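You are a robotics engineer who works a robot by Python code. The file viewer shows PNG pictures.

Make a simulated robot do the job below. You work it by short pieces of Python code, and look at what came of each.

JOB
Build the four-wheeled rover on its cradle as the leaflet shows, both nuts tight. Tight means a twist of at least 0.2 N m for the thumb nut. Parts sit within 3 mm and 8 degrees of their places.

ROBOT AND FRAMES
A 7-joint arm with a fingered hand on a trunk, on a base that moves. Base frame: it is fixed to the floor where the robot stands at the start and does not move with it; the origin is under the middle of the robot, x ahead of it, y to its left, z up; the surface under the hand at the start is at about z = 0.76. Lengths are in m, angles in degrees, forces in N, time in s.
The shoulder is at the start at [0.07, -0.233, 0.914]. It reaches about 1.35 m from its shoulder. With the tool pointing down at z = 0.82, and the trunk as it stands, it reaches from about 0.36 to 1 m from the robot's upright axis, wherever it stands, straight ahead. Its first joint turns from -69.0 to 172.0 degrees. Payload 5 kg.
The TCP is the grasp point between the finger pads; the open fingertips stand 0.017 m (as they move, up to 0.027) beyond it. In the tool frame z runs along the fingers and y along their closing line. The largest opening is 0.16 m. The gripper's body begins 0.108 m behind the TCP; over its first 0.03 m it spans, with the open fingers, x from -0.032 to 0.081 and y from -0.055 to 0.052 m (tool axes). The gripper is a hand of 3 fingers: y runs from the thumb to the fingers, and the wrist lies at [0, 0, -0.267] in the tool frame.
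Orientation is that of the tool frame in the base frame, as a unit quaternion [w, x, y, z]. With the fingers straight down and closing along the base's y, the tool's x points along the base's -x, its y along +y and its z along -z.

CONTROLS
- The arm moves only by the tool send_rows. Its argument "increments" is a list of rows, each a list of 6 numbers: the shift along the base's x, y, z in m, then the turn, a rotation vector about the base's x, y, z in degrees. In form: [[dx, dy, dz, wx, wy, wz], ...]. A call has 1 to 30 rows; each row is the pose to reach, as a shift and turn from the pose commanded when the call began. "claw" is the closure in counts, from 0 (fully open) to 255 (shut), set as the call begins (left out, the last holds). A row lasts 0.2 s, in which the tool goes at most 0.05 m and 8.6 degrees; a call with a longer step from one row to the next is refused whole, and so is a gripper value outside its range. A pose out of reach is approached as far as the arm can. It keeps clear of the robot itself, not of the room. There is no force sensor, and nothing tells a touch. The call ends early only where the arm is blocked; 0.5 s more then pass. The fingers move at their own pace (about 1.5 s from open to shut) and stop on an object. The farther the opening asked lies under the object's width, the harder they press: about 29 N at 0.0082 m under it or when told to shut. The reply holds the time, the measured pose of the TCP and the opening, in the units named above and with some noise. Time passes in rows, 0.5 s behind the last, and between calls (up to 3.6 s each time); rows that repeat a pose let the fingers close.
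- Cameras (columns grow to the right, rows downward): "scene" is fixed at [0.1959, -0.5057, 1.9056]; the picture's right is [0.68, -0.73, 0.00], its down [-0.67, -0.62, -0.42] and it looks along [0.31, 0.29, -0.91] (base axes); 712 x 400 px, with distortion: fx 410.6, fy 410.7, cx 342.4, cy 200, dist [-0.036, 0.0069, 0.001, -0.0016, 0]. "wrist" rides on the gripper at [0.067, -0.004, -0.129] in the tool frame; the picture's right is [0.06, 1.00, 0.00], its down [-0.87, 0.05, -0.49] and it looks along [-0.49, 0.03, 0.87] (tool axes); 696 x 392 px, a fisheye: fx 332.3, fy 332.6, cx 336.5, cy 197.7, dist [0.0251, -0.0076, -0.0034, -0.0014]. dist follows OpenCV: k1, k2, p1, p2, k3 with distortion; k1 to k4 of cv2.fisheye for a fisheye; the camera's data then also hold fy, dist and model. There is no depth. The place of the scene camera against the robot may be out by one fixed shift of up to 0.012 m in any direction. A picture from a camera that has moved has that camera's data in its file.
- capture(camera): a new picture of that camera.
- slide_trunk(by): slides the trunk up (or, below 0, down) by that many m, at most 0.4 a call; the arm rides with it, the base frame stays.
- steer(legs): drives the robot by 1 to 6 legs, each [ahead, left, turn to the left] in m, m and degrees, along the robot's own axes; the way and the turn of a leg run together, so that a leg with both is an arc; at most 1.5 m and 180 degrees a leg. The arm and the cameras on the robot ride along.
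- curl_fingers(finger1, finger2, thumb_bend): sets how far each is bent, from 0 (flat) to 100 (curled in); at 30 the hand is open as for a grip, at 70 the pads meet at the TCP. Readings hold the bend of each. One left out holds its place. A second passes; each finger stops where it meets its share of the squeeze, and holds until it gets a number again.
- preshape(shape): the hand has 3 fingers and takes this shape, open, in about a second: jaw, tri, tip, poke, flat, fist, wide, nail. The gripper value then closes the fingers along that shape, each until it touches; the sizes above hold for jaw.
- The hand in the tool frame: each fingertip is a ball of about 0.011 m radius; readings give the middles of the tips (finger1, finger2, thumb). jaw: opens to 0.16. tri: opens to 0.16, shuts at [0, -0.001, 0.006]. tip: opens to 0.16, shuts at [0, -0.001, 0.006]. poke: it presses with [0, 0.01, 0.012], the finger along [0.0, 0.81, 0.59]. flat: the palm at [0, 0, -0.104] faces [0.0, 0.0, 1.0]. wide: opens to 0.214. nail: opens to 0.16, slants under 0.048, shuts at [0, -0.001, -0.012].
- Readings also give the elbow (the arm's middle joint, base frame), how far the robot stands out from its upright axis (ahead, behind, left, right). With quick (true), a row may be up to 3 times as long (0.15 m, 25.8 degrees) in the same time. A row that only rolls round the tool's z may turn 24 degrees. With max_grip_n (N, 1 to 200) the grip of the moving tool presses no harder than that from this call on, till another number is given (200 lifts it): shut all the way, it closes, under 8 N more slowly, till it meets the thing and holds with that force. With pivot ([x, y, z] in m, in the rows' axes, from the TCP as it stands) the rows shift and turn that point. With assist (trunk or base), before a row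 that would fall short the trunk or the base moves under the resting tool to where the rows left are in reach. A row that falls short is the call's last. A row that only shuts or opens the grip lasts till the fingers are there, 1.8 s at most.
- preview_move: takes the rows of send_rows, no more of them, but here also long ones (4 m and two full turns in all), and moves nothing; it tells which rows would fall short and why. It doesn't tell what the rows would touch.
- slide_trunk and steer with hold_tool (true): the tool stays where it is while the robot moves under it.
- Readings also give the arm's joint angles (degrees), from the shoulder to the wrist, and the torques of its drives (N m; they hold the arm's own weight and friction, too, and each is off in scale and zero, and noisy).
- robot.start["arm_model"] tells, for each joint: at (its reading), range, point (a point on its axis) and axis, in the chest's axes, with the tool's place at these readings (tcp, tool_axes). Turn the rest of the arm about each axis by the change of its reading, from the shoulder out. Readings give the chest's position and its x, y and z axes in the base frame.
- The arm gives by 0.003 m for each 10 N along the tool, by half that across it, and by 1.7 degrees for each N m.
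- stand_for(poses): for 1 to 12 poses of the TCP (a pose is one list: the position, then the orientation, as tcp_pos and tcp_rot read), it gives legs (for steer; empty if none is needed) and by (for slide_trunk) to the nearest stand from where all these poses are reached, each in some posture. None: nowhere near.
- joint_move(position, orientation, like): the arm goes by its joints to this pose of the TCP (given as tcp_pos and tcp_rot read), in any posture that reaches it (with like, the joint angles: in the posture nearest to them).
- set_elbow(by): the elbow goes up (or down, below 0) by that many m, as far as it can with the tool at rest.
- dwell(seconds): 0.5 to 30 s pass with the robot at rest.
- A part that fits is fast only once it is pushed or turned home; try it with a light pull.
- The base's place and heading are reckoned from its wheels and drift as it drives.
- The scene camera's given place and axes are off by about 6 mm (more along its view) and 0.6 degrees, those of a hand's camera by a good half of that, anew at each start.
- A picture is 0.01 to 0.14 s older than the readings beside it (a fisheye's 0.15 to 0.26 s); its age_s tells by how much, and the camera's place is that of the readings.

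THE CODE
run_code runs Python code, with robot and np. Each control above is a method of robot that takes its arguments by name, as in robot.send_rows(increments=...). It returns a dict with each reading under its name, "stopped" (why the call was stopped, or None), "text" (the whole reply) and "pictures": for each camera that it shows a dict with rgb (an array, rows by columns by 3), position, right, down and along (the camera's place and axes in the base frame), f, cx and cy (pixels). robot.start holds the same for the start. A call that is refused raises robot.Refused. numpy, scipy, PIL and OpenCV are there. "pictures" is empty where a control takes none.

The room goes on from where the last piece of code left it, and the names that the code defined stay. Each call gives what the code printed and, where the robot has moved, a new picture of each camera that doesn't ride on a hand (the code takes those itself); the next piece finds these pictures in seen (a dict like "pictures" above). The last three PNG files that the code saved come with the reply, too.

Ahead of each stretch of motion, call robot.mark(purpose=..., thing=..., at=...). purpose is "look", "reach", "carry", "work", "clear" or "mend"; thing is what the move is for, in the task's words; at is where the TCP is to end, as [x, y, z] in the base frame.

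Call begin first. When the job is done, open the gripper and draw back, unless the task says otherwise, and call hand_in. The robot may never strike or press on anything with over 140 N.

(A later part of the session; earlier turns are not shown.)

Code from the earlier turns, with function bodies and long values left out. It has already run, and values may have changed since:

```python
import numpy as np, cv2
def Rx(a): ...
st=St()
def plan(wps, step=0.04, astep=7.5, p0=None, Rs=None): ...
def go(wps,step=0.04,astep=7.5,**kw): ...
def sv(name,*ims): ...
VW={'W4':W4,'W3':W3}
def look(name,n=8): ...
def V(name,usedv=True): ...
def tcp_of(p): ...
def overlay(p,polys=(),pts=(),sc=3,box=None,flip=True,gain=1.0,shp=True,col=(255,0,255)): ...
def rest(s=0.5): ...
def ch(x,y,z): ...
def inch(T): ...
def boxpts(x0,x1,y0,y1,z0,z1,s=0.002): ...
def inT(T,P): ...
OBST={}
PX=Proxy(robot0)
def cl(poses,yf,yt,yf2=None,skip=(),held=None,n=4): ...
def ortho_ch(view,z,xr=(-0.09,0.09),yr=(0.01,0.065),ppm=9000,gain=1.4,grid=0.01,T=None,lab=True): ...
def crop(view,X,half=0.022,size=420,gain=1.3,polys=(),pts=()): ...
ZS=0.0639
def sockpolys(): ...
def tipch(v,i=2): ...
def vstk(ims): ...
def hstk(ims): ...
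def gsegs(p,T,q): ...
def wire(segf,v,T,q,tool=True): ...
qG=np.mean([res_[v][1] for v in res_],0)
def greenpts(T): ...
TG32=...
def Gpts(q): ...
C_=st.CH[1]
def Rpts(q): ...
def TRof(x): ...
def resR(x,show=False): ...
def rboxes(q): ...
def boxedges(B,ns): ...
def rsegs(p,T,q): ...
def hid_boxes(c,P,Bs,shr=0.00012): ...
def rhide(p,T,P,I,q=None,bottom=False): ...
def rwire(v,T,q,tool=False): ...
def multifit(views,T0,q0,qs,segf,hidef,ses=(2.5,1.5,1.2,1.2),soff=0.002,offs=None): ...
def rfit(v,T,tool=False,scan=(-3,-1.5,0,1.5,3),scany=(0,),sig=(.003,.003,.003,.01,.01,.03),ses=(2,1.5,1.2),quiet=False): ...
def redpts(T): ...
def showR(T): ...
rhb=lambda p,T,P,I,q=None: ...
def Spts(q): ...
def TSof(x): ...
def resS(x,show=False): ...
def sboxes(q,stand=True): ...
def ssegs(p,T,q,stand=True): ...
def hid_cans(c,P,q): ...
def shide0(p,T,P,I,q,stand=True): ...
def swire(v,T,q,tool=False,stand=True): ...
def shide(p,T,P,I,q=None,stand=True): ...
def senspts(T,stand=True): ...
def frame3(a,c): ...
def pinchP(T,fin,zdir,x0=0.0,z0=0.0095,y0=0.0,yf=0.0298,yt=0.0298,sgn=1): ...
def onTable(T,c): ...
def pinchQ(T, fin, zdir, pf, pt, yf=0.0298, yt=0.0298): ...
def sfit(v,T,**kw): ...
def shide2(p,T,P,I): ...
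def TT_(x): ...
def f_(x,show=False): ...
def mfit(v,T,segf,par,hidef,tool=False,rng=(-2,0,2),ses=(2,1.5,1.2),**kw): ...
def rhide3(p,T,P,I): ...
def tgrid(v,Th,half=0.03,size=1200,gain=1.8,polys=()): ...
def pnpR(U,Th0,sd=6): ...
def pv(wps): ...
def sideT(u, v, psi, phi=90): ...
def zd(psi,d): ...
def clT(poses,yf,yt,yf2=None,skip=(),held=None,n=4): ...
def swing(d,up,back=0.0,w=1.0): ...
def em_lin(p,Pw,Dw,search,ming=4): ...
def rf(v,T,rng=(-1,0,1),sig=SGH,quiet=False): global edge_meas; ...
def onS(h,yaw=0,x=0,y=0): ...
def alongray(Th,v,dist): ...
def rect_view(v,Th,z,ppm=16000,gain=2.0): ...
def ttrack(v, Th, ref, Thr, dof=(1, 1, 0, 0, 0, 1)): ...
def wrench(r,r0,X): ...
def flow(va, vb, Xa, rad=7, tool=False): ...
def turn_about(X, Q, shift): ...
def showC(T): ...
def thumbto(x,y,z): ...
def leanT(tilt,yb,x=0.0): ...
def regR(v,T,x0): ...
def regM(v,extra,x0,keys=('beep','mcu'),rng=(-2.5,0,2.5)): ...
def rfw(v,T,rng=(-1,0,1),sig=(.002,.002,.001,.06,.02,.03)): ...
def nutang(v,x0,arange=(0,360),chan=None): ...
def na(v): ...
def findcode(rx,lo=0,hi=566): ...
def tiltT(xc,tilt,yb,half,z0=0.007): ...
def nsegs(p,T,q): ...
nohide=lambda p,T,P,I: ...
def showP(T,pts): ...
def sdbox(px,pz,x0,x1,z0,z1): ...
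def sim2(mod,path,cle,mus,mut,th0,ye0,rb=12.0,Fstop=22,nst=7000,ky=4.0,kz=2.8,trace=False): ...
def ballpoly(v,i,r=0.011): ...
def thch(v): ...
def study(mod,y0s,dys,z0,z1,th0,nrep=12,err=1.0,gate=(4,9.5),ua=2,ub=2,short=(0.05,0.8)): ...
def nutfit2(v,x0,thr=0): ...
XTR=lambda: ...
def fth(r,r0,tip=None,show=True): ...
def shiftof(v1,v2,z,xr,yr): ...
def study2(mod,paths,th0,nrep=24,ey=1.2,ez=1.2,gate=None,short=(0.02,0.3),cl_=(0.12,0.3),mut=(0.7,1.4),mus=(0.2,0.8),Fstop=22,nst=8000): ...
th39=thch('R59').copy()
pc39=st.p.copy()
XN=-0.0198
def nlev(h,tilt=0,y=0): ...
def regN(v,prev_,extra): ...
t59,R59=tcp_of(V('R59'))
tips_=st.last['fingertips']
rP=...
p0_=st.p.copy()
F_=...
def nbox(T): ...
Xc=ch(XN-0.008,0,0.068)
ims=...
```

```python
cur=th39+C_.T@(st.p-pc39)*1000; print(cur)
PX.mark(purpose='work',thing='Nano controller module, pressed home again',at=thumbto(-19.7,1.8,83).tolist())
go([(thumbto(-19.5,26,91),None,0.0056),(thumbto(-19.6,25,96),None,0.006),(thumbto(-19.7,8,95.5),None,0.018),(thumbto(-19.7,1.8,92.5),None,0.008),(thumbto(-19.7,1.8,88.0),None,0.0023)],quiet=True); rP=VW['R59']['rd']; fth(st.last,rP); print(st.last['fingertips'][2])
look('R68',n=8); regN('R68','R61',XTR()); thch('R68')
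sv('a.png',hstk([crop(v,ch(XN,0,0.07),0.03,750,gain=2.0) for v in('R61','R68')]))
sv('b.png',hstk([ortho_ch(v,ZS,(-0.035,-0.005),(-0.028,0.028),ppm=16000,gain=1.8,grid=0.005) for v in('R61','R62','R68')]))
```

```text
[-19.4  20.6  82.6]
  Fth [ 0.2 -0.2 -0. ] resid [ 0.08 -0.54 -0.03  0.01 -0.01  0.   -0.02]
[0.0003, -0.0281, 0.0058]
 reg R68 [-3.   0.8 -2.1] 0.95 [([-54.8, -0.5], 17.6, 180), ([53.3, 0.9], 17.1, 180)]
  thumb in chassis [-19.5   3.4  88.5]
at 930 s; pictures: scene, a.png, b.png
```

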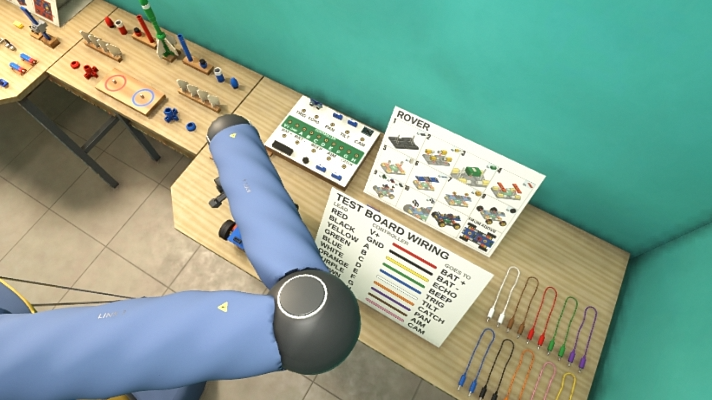

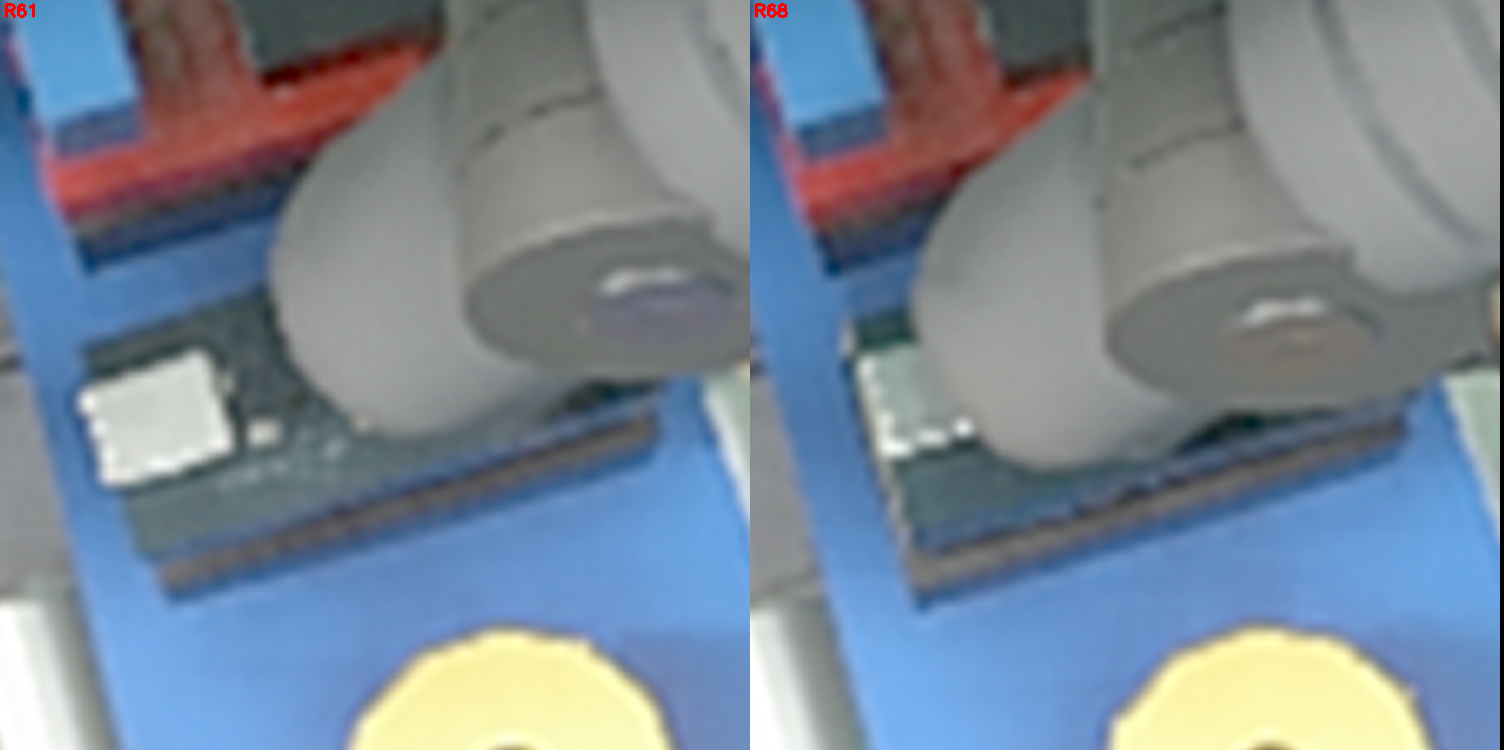

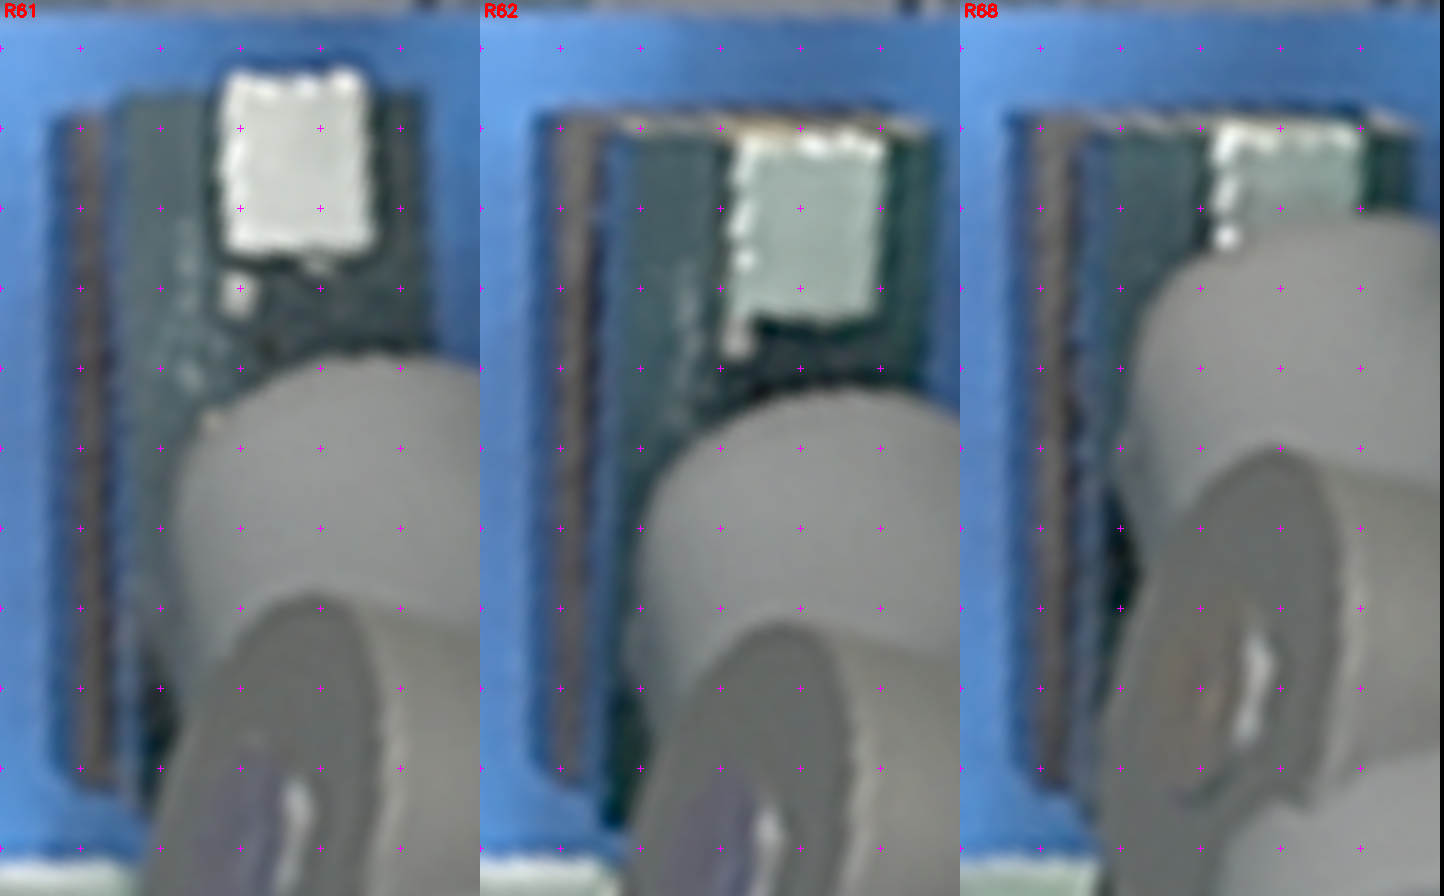

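```python
p0_=st.p.copy(); rP=st.last
go([(p0_+C_@[-0.0002,-0.0022,-0.001],None,0.0025),(p0_+C_@[-0.0002,-0.0022,-0.0028],None,0.001),(p0_+C_@[-0.0002,0.0002,-0.0042],None,0.0014)],quiet=True); fth(st.last,rP); print(st.last['fingertips'][2])
look('R69',n=8); regN('R69','R68',XTR()); thch('R69')
sv('a.png',hstk([crop(v,ch(XN,0,0.07),0.03,750,gain=2.0) for v in('R68','R69')]))
sv('b.png',hstk([ortho_ch(v,ZS,(-0.035,-0.005),(-0.028,0.028),ppm=16000,gain=1.8,grid=0.005) for v in('R61','R68','R69')]))
```

```text
Fth [-1.1  1.  -5.5] resid [-0.14  0.43  0.12  0.42  0.   -0.02 -0.02]
[-0.0004, -0.0271, 0.0062]
 reg R69 [-4.1 -1.1 -2.2] 0.85 [([-54.8, -0.5], 18.0, 180), ([53.3, 0.9], 16.2, 180)]
  thumb in chassis [-19.4   2.2  86.5]
at 931 s; pictures: scene, a.png, b.png
```

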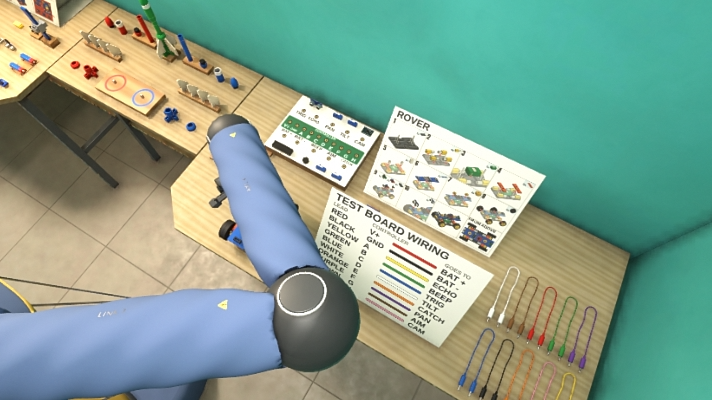

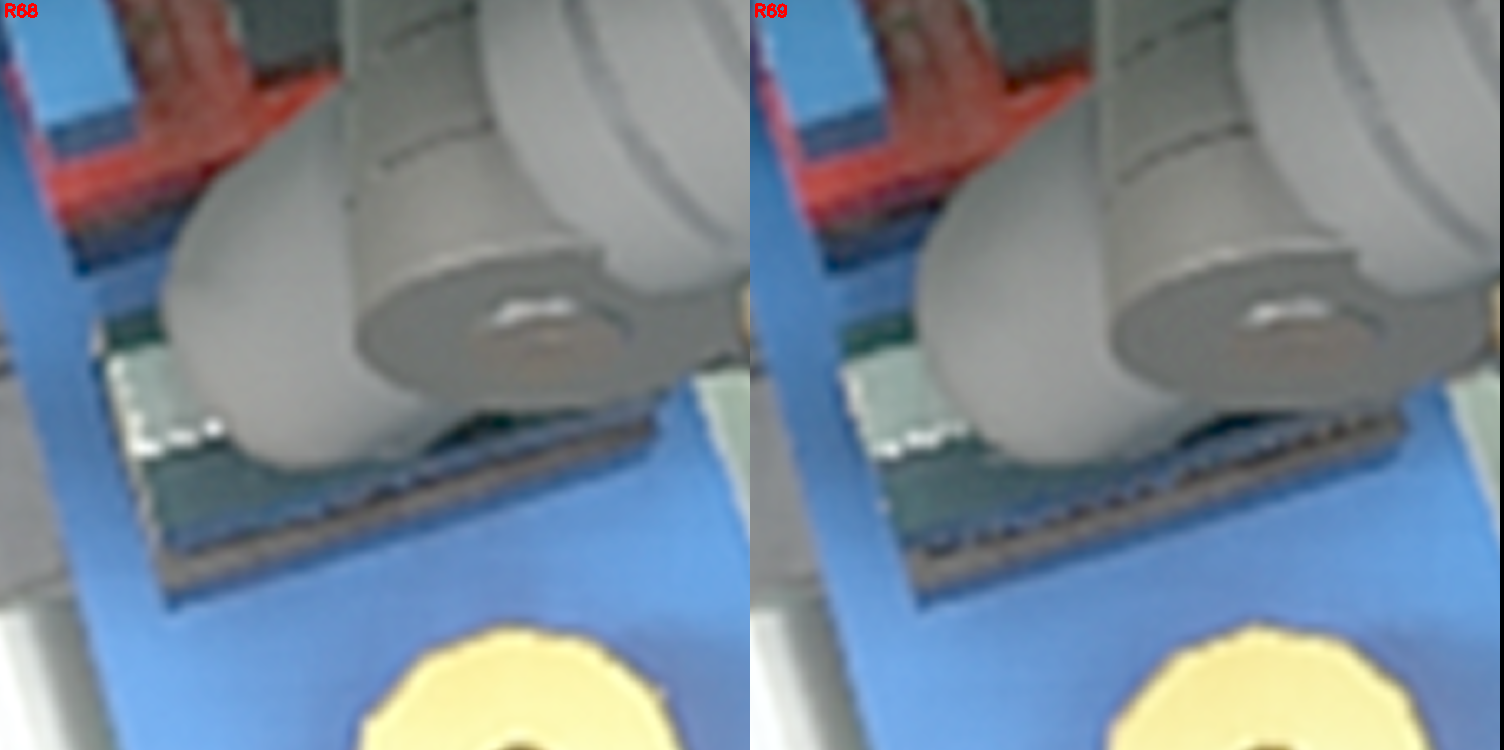

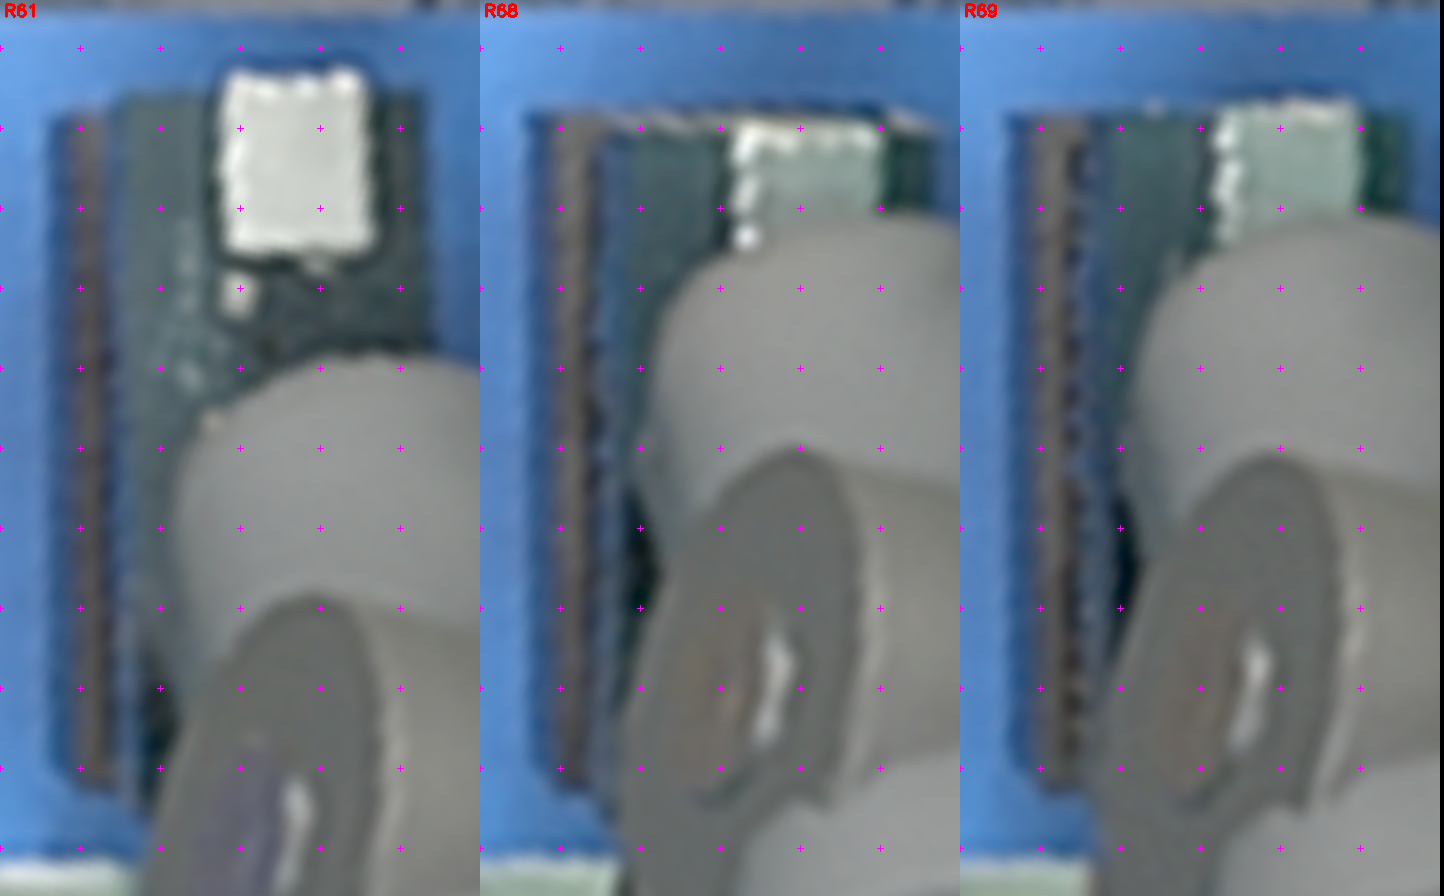

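```python
p0_=st.p.copy()
go([(p0_+C_@[0,0.0012,-0.0042],None,0.0015)],quiet=True); F_=fth(st.last,rP); print(np.round(C_.T@(np.array(st.last['tcp_pos'])-np.array(VW['R69']['rd']['tcp_pos']))*1000,1))
for k in (1,2,3):
    if F_[2]<-17: break
    go([(p0_+C_@[0,0.0012,-0.0042-0.0016*k],None,0.0017)],quiet=True); F_=fth(st.last,rP); print(np.round(C_.T@(np.array(st.last['tcp_pos'])-np.array(VW['R69']['rd']['tcp_pos']))*1000,1))
look('R70',n=10); regN('R70','R69',XTR()); thch('R70')
sv('a.png',hstk([crop('R70',ch(XN,0,0.07),0.03,750,gain=2.0,polys=pp) for pp in((),nbox(nlev(-6.9)))]))
sv('b.png',hstk([ortho_ch(v,ZS,(-0.035,-0.005),(-0.028,0.028),ppm=16000,gain=1.8,grid=0.005) for v in('R68','R69','R70')]))
```

```text
Fth [  0.8   2.  -11.5] resid [ 0.49  0.98 -0.27  0.04  0.03 -0.    0.03]
[-0.8  1.3 -1. ]
  Fth [  0.6   2.2 -14.9] resid [ 0.54  0.1  -0.23  0.66  0.   -0.04 -0.04]
[ 0.1  0.1 -1.6]
  Fth [  0.5   2.9 -15.8] resid [-0.37  1.23  0.24  0.41  0.02 -0.02 -0.02]
[-0.4  0.5 -3.1]
  Fth [  2.6   3.6 -21.4] resid [-0.13  0.64  0.07 -0.06  0.01 -0.01  0.06]
[-0.5  0.1 -3.4]
 reg R70 [-4.   0.3 -1.7] 1.02 [([-54.8, -0.5], 17.7, 180), ([53.3, 0.9], 16.4, 180)]
  thumb in chassis [-19.3   2.5  83. ]
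at 933 s; pictures: scene, a.png, b.png
```

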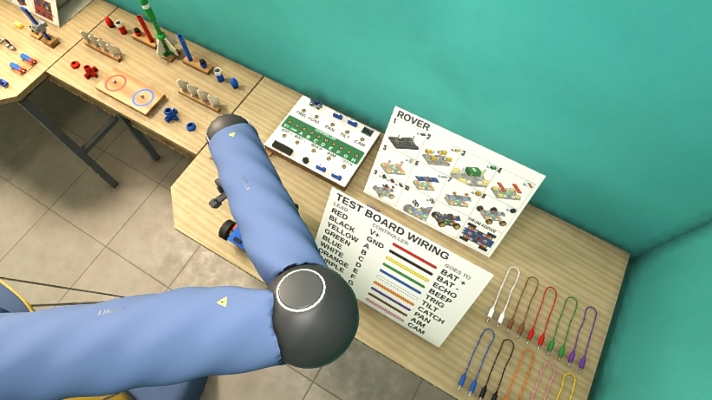

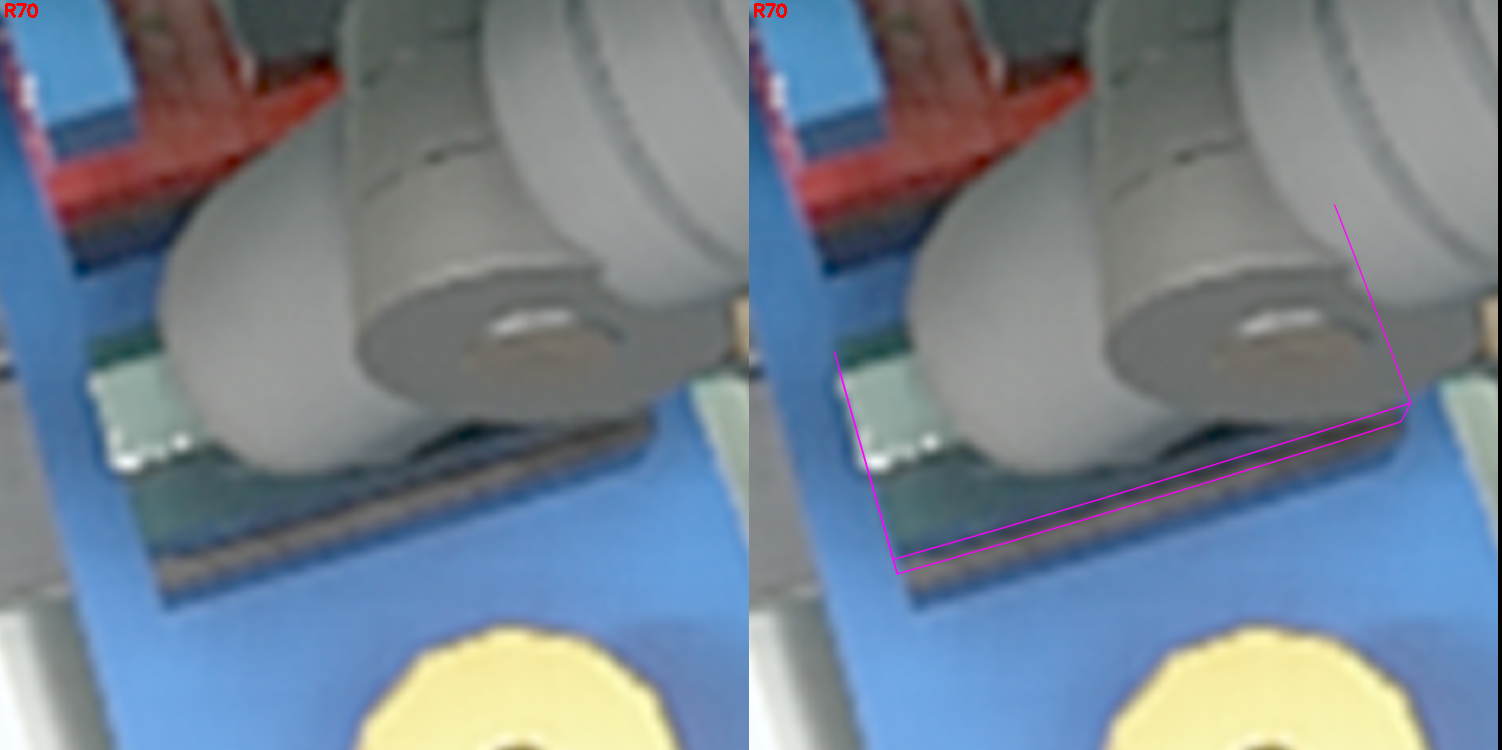

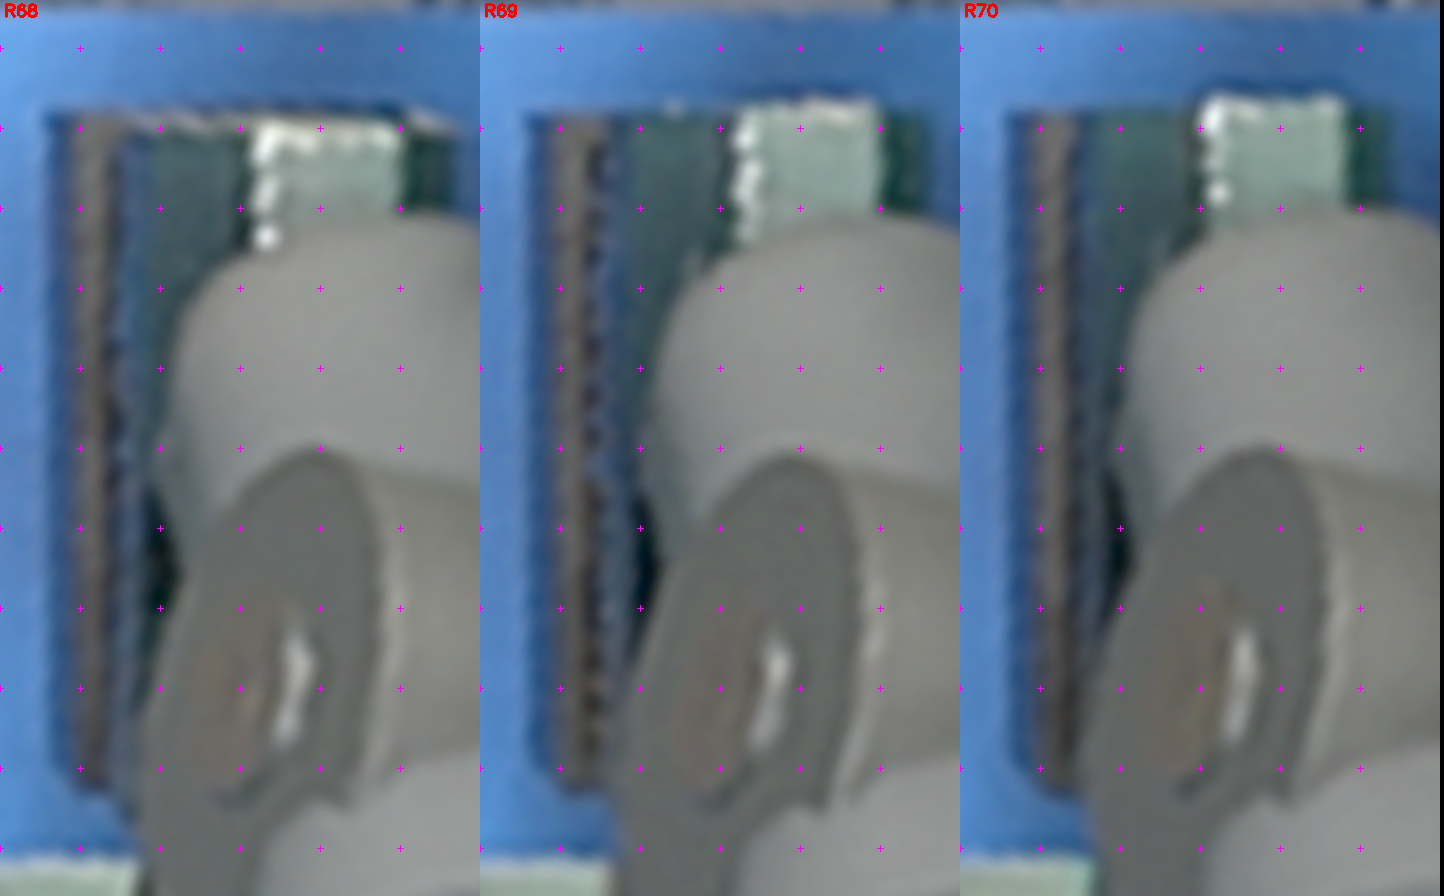

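```python
cur=th39+C_.T@(st.p-pc39)*1000; print(cur)
PX.mark(purpose='clear',thing='Nano controller module',at=thumbto(-14,4,99).tolist())
go([(thumbto(-19.6,2.5,84),None,0.0045),(thumbto(-19,3,92),None,0.008),(thumbto(-14,4,99),None,0.01)],quiet=True); rest(); fth(st.last,rP)
look('R71',n=20); regN('R71','R70',XTR()); thch('R71'); XN=-0.01957
sv('a.png',hstk([crop('R71',ch(XN,0,0.07),0.03,750,gain=2.0,polys=pp) for pp in((),nbox(nlev(-6.9)))]))
sv('b.png',hstk([ortho_ch(v,0.0689,(-0.035,-0.005),(-0.028,0.028),ppm=16000,gain=1.8,grid=0.005) for v in('R32','R70','R71')]))
```

```text
[-19.9   3.2  74.8]
  Fth [ 0.  -0.3  0.2] resid [-0.29  0.23  0.14 -0.08  0.    0.    0.02]
 reg R71 [-2.7  0.5 -1.9] 0.96 [([-54.8, -0.5], 17.4, 180), ([53.3, 0.9], 16.5, 180)]
  thumb in chassis [-14.5   5.4  99.3]
at 935 s; pictures: scene, a.png, b.png
```

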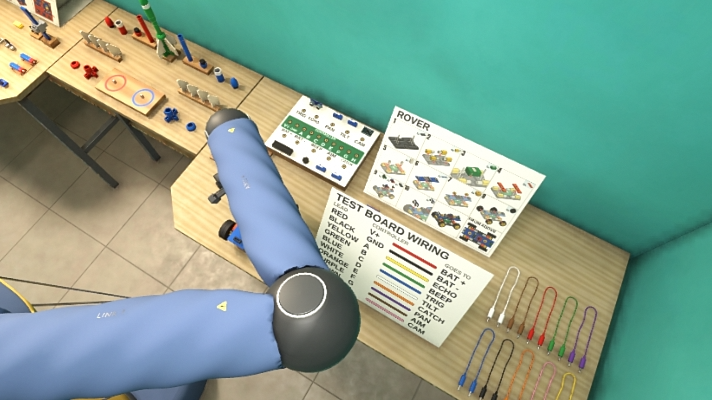

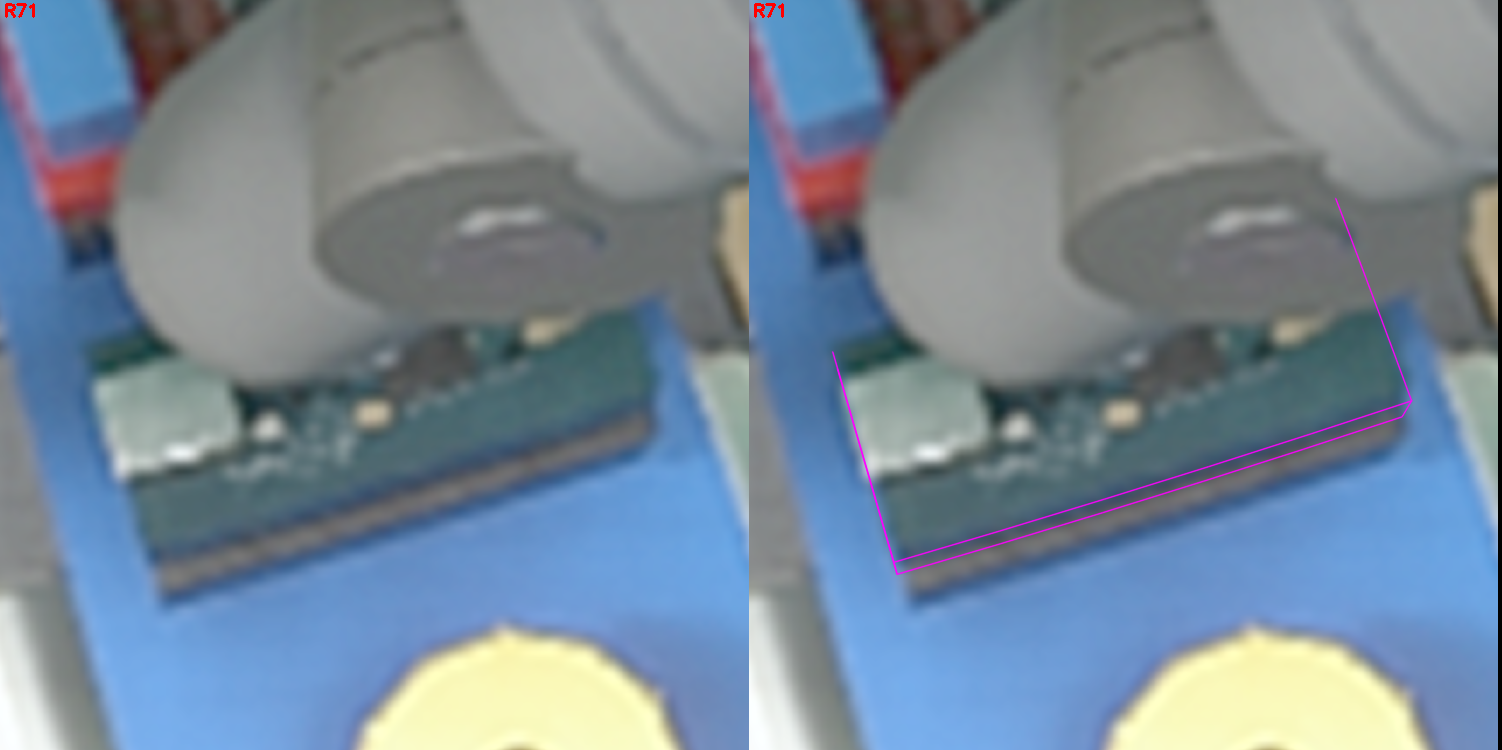

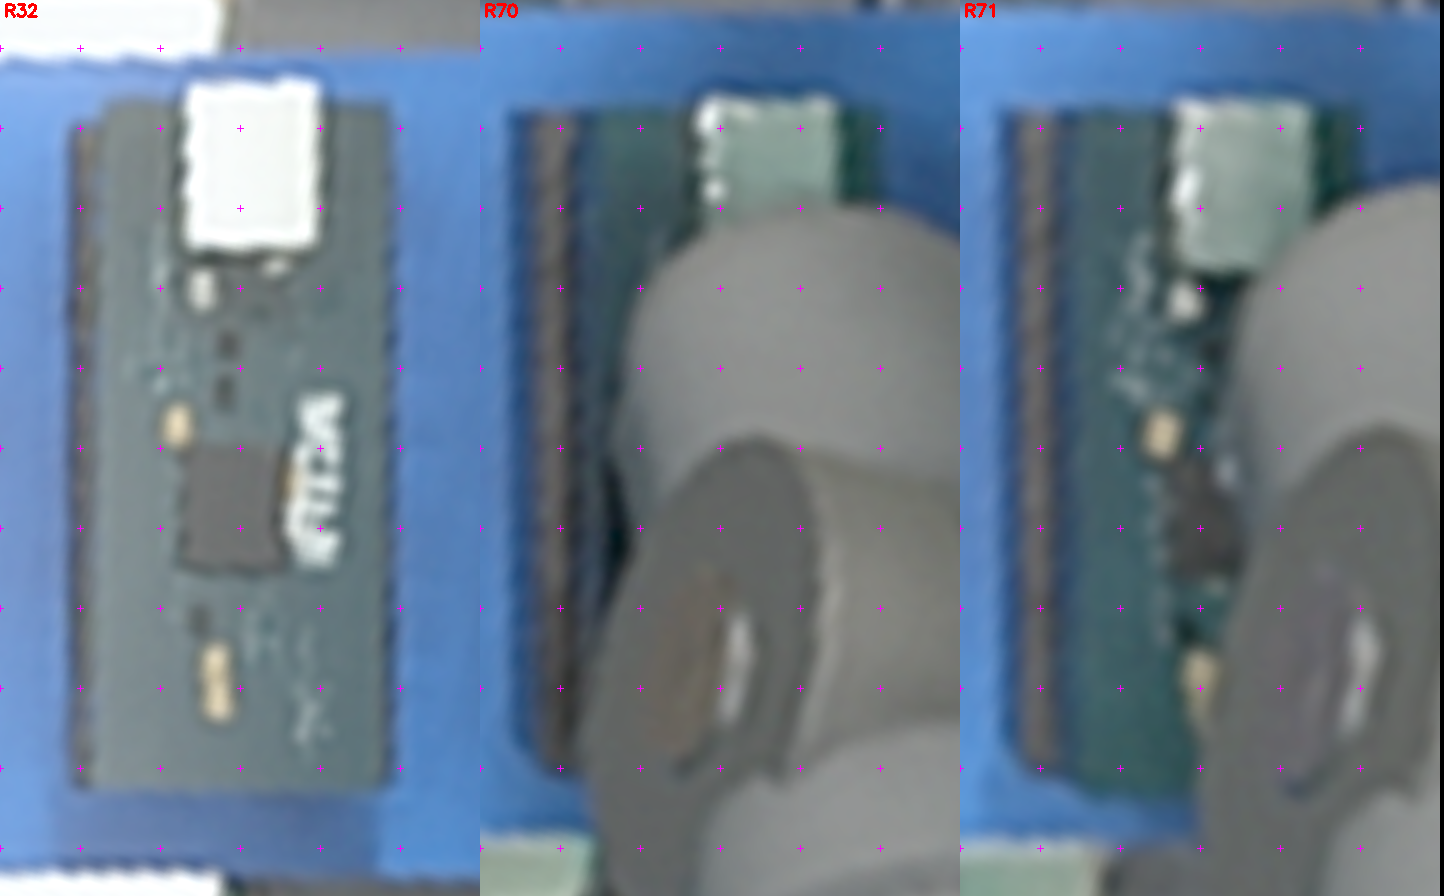

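```python
OBST['nano']=inT(nlev(-6),np.r_[boxpts(-.009,.009,-.0215,.0215,.007,.012,.002),boxpts(-.004,.004,.012,.0217,.012,.016,.002)])
wps=[(thumbto(10,5,103),None,0.025),(thumbto(56,6,104),None,0.025)]
c_=cl(plan([(w_[0]+t59-pc39,None,0.002) for w_ in wps],p0=st.p+t59-pc39,Rs=R59),tips_[0][1],0.0285,yf2=tips_[1][1],n=4); print(c_)
if c_[0][1]>3:
    PX.mark(purpose='mend',thing='green beeper module, pressed home again',at=thumbto(91,5,91).tolist())
    go(wps,quiet=True); rest(); look('R72',n=20); regN('R72','R71',XTR()); thch('R72')
    sv('a.png',hstk([ortho_ch(v,0.0689,(-0.035,0.035),(-0.028,0.028),ppm=10500,gain=1.8,grid=0.005) for v in('R71','R72')]))
    sv('b.png',overlay(V('R72'),sc=2,gain=1.5)); print([np.round(inch((V(v)['position'],np.eye(3)))[0],1) for v in('R71','R72')])
```

```text
[('red', 14.1, 'thtip'), ('nano', 15.9, 'thtip'), ('nutF', 22.1, 'thtip'), ('sock', 24.2, 'thtip')]
 reg R72 [-3.4  0.4 -2.3] 1.12 [None, ([53.3, 0.7], 16.5, 83)]
  thumb in chassis [ 56.4   8.6 104.2]
[array([-65.2,  22.1, 248.4]), array([  5.7,  25.5, 253.3])]
at 937 s; pictures: scene, a.png, b.png
```

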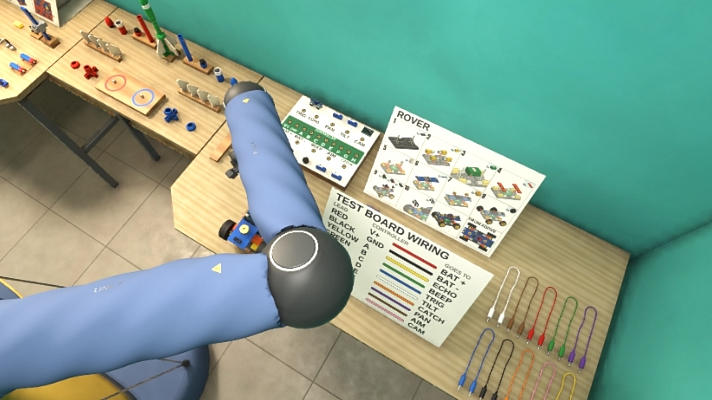

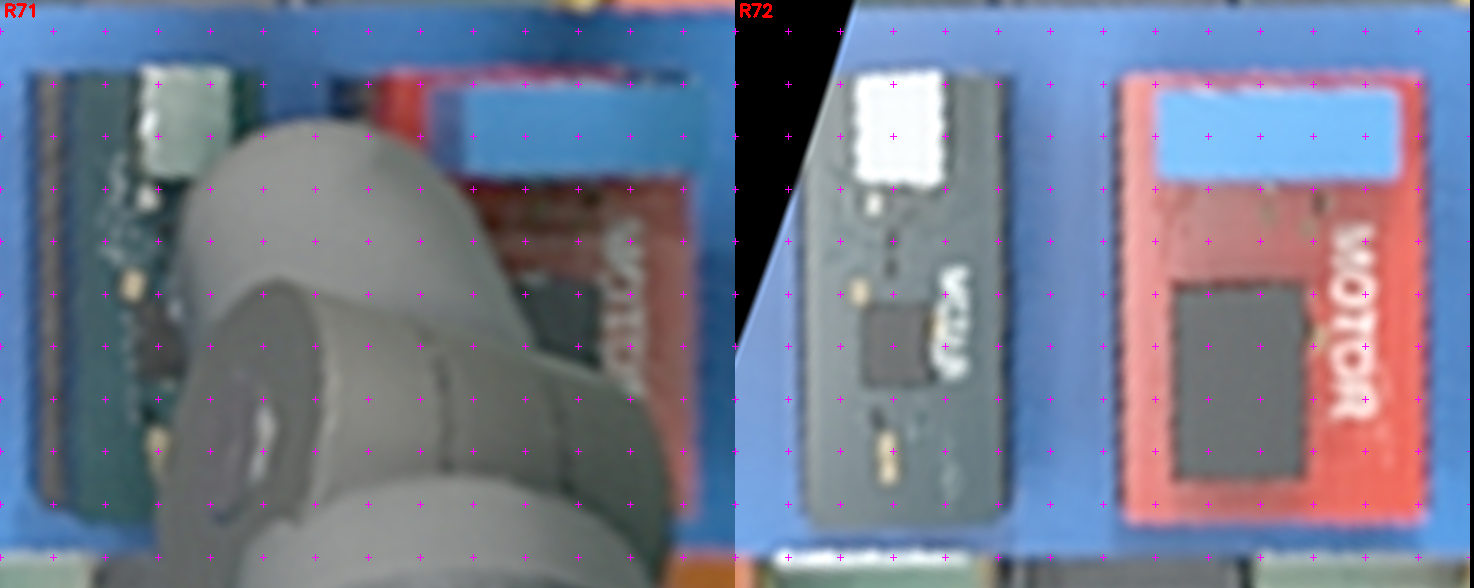

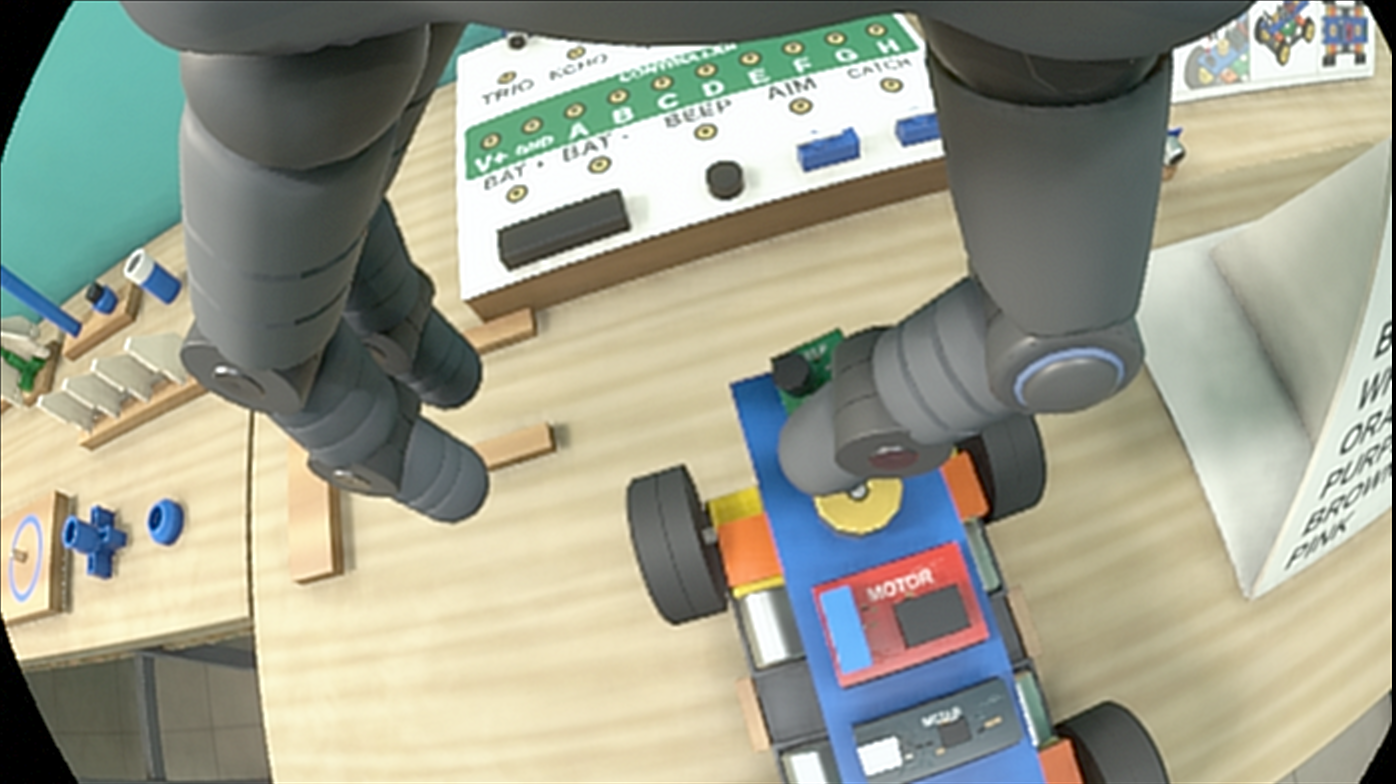

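```python
for v in('G29','G30','G31','G32','G33','G35'):
    print(v,VW[v]['rd']['clock'],end=''); tipch(v,2); fth(VW[v]['rd'],VW['G32']['rd'],tip=np.array(VW[v]['rd']['fingertips'][2]))
print(inch(TG32))
ims=[]
for v in('R43','R47','R56','R58'):
    T_=mfit(v,tiltT(0.0915,19,12.2,0.012),gsegs,qG,nohide,sig=(.001,.001,.0003,.03,.03,.02),rng=(-1,0,1)); print(v,inch(T_))
    ims.append(ortho_ch(v,ZS,(0.074,0.112),(-0.019,0.019),ppm=9600,gain=2.4,grid=0.005))
ims2=[ortho_ch(v,ZS,(0.074,0.112),(-0.019,0.019),ppm=9600,gain=2.4,grid=0.005) for v in('G32','G33','R32','N21')]
sv('a.png',vstk([hstk(ims),hstk(ims2)]))
```

```text
G29 759.7  tip 2 in chassis [91.1  1.6 97.7] [-0.0003, -0.0274, 0.005]
  Fth [  2.9  -0.2 -11.9] resid [-0.98 -1.9   0.24 -0.39 -0.05  0.02  0.05]
G30 761.3  tip 2 in chassis [92.4  3.8 99.7] [-0.0005, -0.0305, 0.0006]
  Fth [ 0.1  0.1 -1.5] resid [-0.51 -2.3  -0.08  0.33 -0.05 -0.04  0.05]
G31 762.8  tip 2 in chassis [91.4 -1.2 95.5] [-0.0006, -0.0289, 0.0045]
  Fth [-0.3 -0.9 -4.9] resid [-1.19 -1.57  0.41 -0.71 -0.04  0.03  0.  ]
G32 765.7  tip 2 in chassis [90.6 27.1 75.4] [-0.0001, -0.029, 0.0051]
  Fth [0. 0. 0.] resid [0. 0. 0. 0. 0. 0. 0.]
G33 767.9  tip 2 in chassis [94.  20.2 74.2] [0.0008, -0.0299, 0.0056]
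  Fth [ 0.2 -2.9 -1.2] resid [ 0.23 -0.29 -0.19  0.17 -0.    0.    0.05]
G35 773.3  tip 2 in chassis [ 92.9   4.8 100.7] [-0.0002, -0.0288, 0.005]
  Fth [ 0.3  1.7 -1.9] resid [-1.9  -1.99  0.94 -0.75 -0.07  0.03  0.06]
(array([93.5,  0.9, 60.4]), array([11.39, -7.  , -0.3 ]))
 fit R43 n 122 / 156 d [-0.1 -0.1  0.1  3.  -1.2  1.9] sd [ 0.24  0.16  0.26 11.31  7.99 10.94] edges [-0.05, -0.03, 0.2, -0.13, 0.0, 0.59]
R43 (array([91.8, -1.3, 62.1]), array([-1.698e+01, -7.100e-01,  1.000e-02]))
 fit R47 n 115 / 156 d [-0.  -0.   0.   1.3 -2.  -3.6] sd [ 0.23  0.11  0.28 13.15  8.98 11.18] edges [-0.45, -0.05, -0.1, -0.19, 0.08, 0.4]
R47 (array([91.9, -1.6, 62.1]), array([-17.65,  -0.7 ,  -1.08]))
 fit R56 n 113 / 156 d [-0.  -0.   0.1 -0.6 -1.5 -4.4] sd [ 0.23  0.12  0.28 13.02  8.75 11.18] edges [-0.39, -0.05, -0.05, -0.18, 0.04, 0.42]
R56 (array([91.9, -1.6, 62.1]), array([-17.69,  -0.99,  -1.  ]))
 fit R58 n 126 / 156 d [-0.1 -0.   0.2  1.2 -1.1 -2.3] sd [ 0.23  0.11  0.27 12.59  8.28 10.35] edges [-0.44, -0.04, -0.23, -0.13, 0.07, 0.52]
R58 (array([91.9, -1.7, 62. ]), array([-17.68,  -0.82,  -0.82]))
at 937 s; pictures: a.png
```

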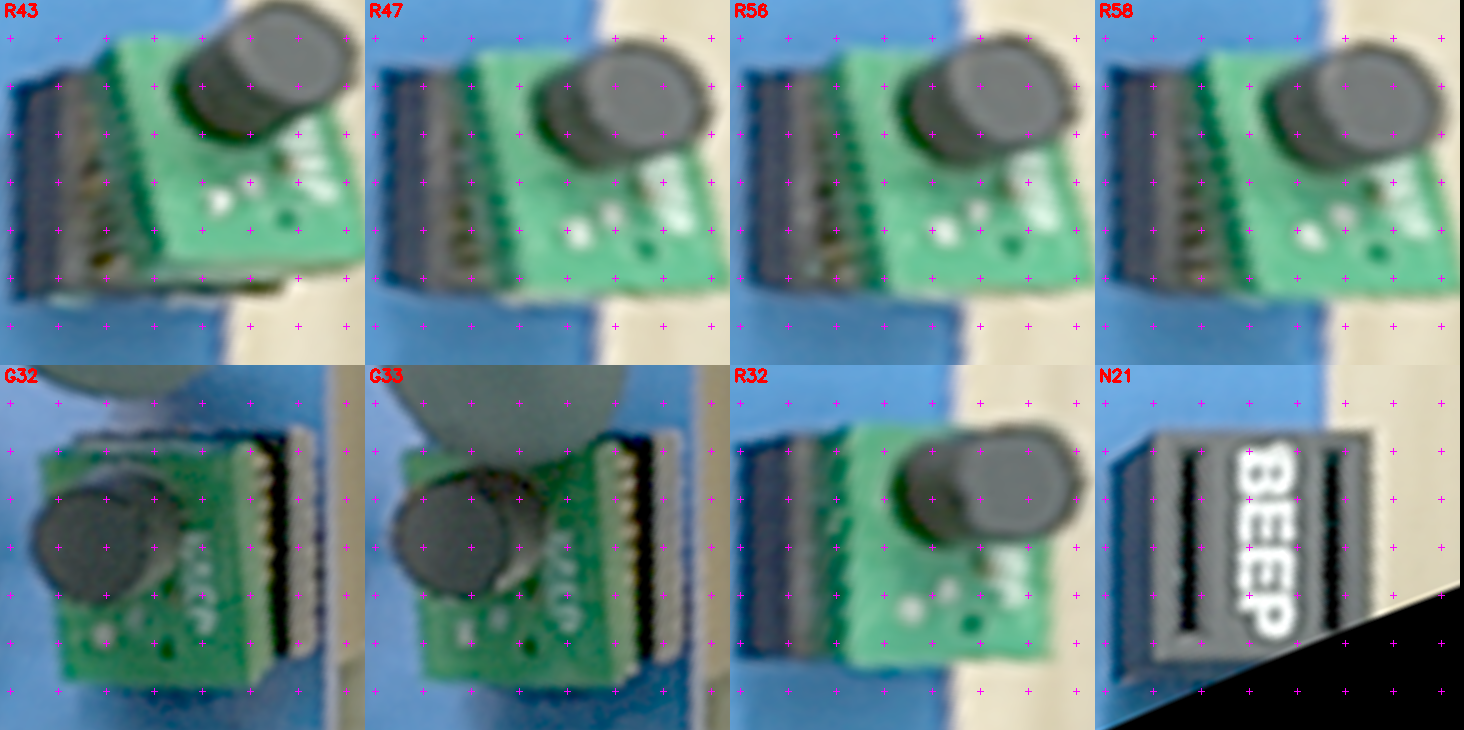

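```python
TGc=(ch(0.0919,-0.0015,ZS-0.003),C_@Rx(-17.5)); OBST['green']=greenpts(TGc)
th39=thch('R72').copy(); pc39=st.p.copy(); t72,R72=tcp_of(V('R72'))
wps=[(thumbto(76,-8,101),None,0.026),(thumbto(90.5,-17.8,94),None,0.02),(thumbto(91,-17.8,89.5),None,0.005)]
c_=cl(plan([(w_[0]+t72-pc39,None,0.002) for w_ in wps],p0=t72,Rs=R72),tips_[0][1],0.0285,yf2=tips_[1][1],n=4); print(c_)
if c_[0][1]>2:
    PX.mark(purpose='mend',thing='green beeper module, raised end pushed into its slots',at=thumbto(91,-12,83).tolist())
    go(wps,quiet=True); rest(); look('R73',n=12); rP=st.last; regN('R73','R72',XTR()); thch('R73'); print(rP['fingertips'][2])
    TG_=mfit('R73',TGc,gsegs,qG,nohide,sig=(.001,.001,.0005,.05,.03,.02),rng=(-1,0,1)); print(inch(TG_))
    XGc=ch(0.0915,-0.003,0.07)
    sv('a.png',hstk([crop('R73',XGc,0.025,750,gain=2.0,polys=pp) for pp in((),wire(gsegs,'R73',TG_,qG,False)+sockpolys()+ballpoly('R73',2,0.012))]))
```

```text
thumb in chassis [ 56.4   8.6 104.2]
[('green', 5.1, 'thtip'), ('sock', 15.1, 'thtip'), ('nutF', 20.6, 'thtip'), ('pcb', 22.9, 'thtip')]
 reg R73 [-3.7 -0.2 -1.5] 0.9 [None, ([53.3, 0.7], 16.7, 180)]
  thumb in chassis [ 91.2 -17.6  90.4]
[0.0002, -0.0281, 0.0058]
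 fit R73 n 106 / 156 d [-0.1 -0.1  0.3  2.   0.5 -1.1] sd [ 0.13  0.17  0.4  13.35 10.2   7.01] edges [-0.18, -0.06, -0.01, -0.1, -0.05, 0.32]
(array([91.1, -1.6, 61.9]), array([-17.58,  -0.05,  -0.71]))
at 939 s; pictures: scene, a.png
```

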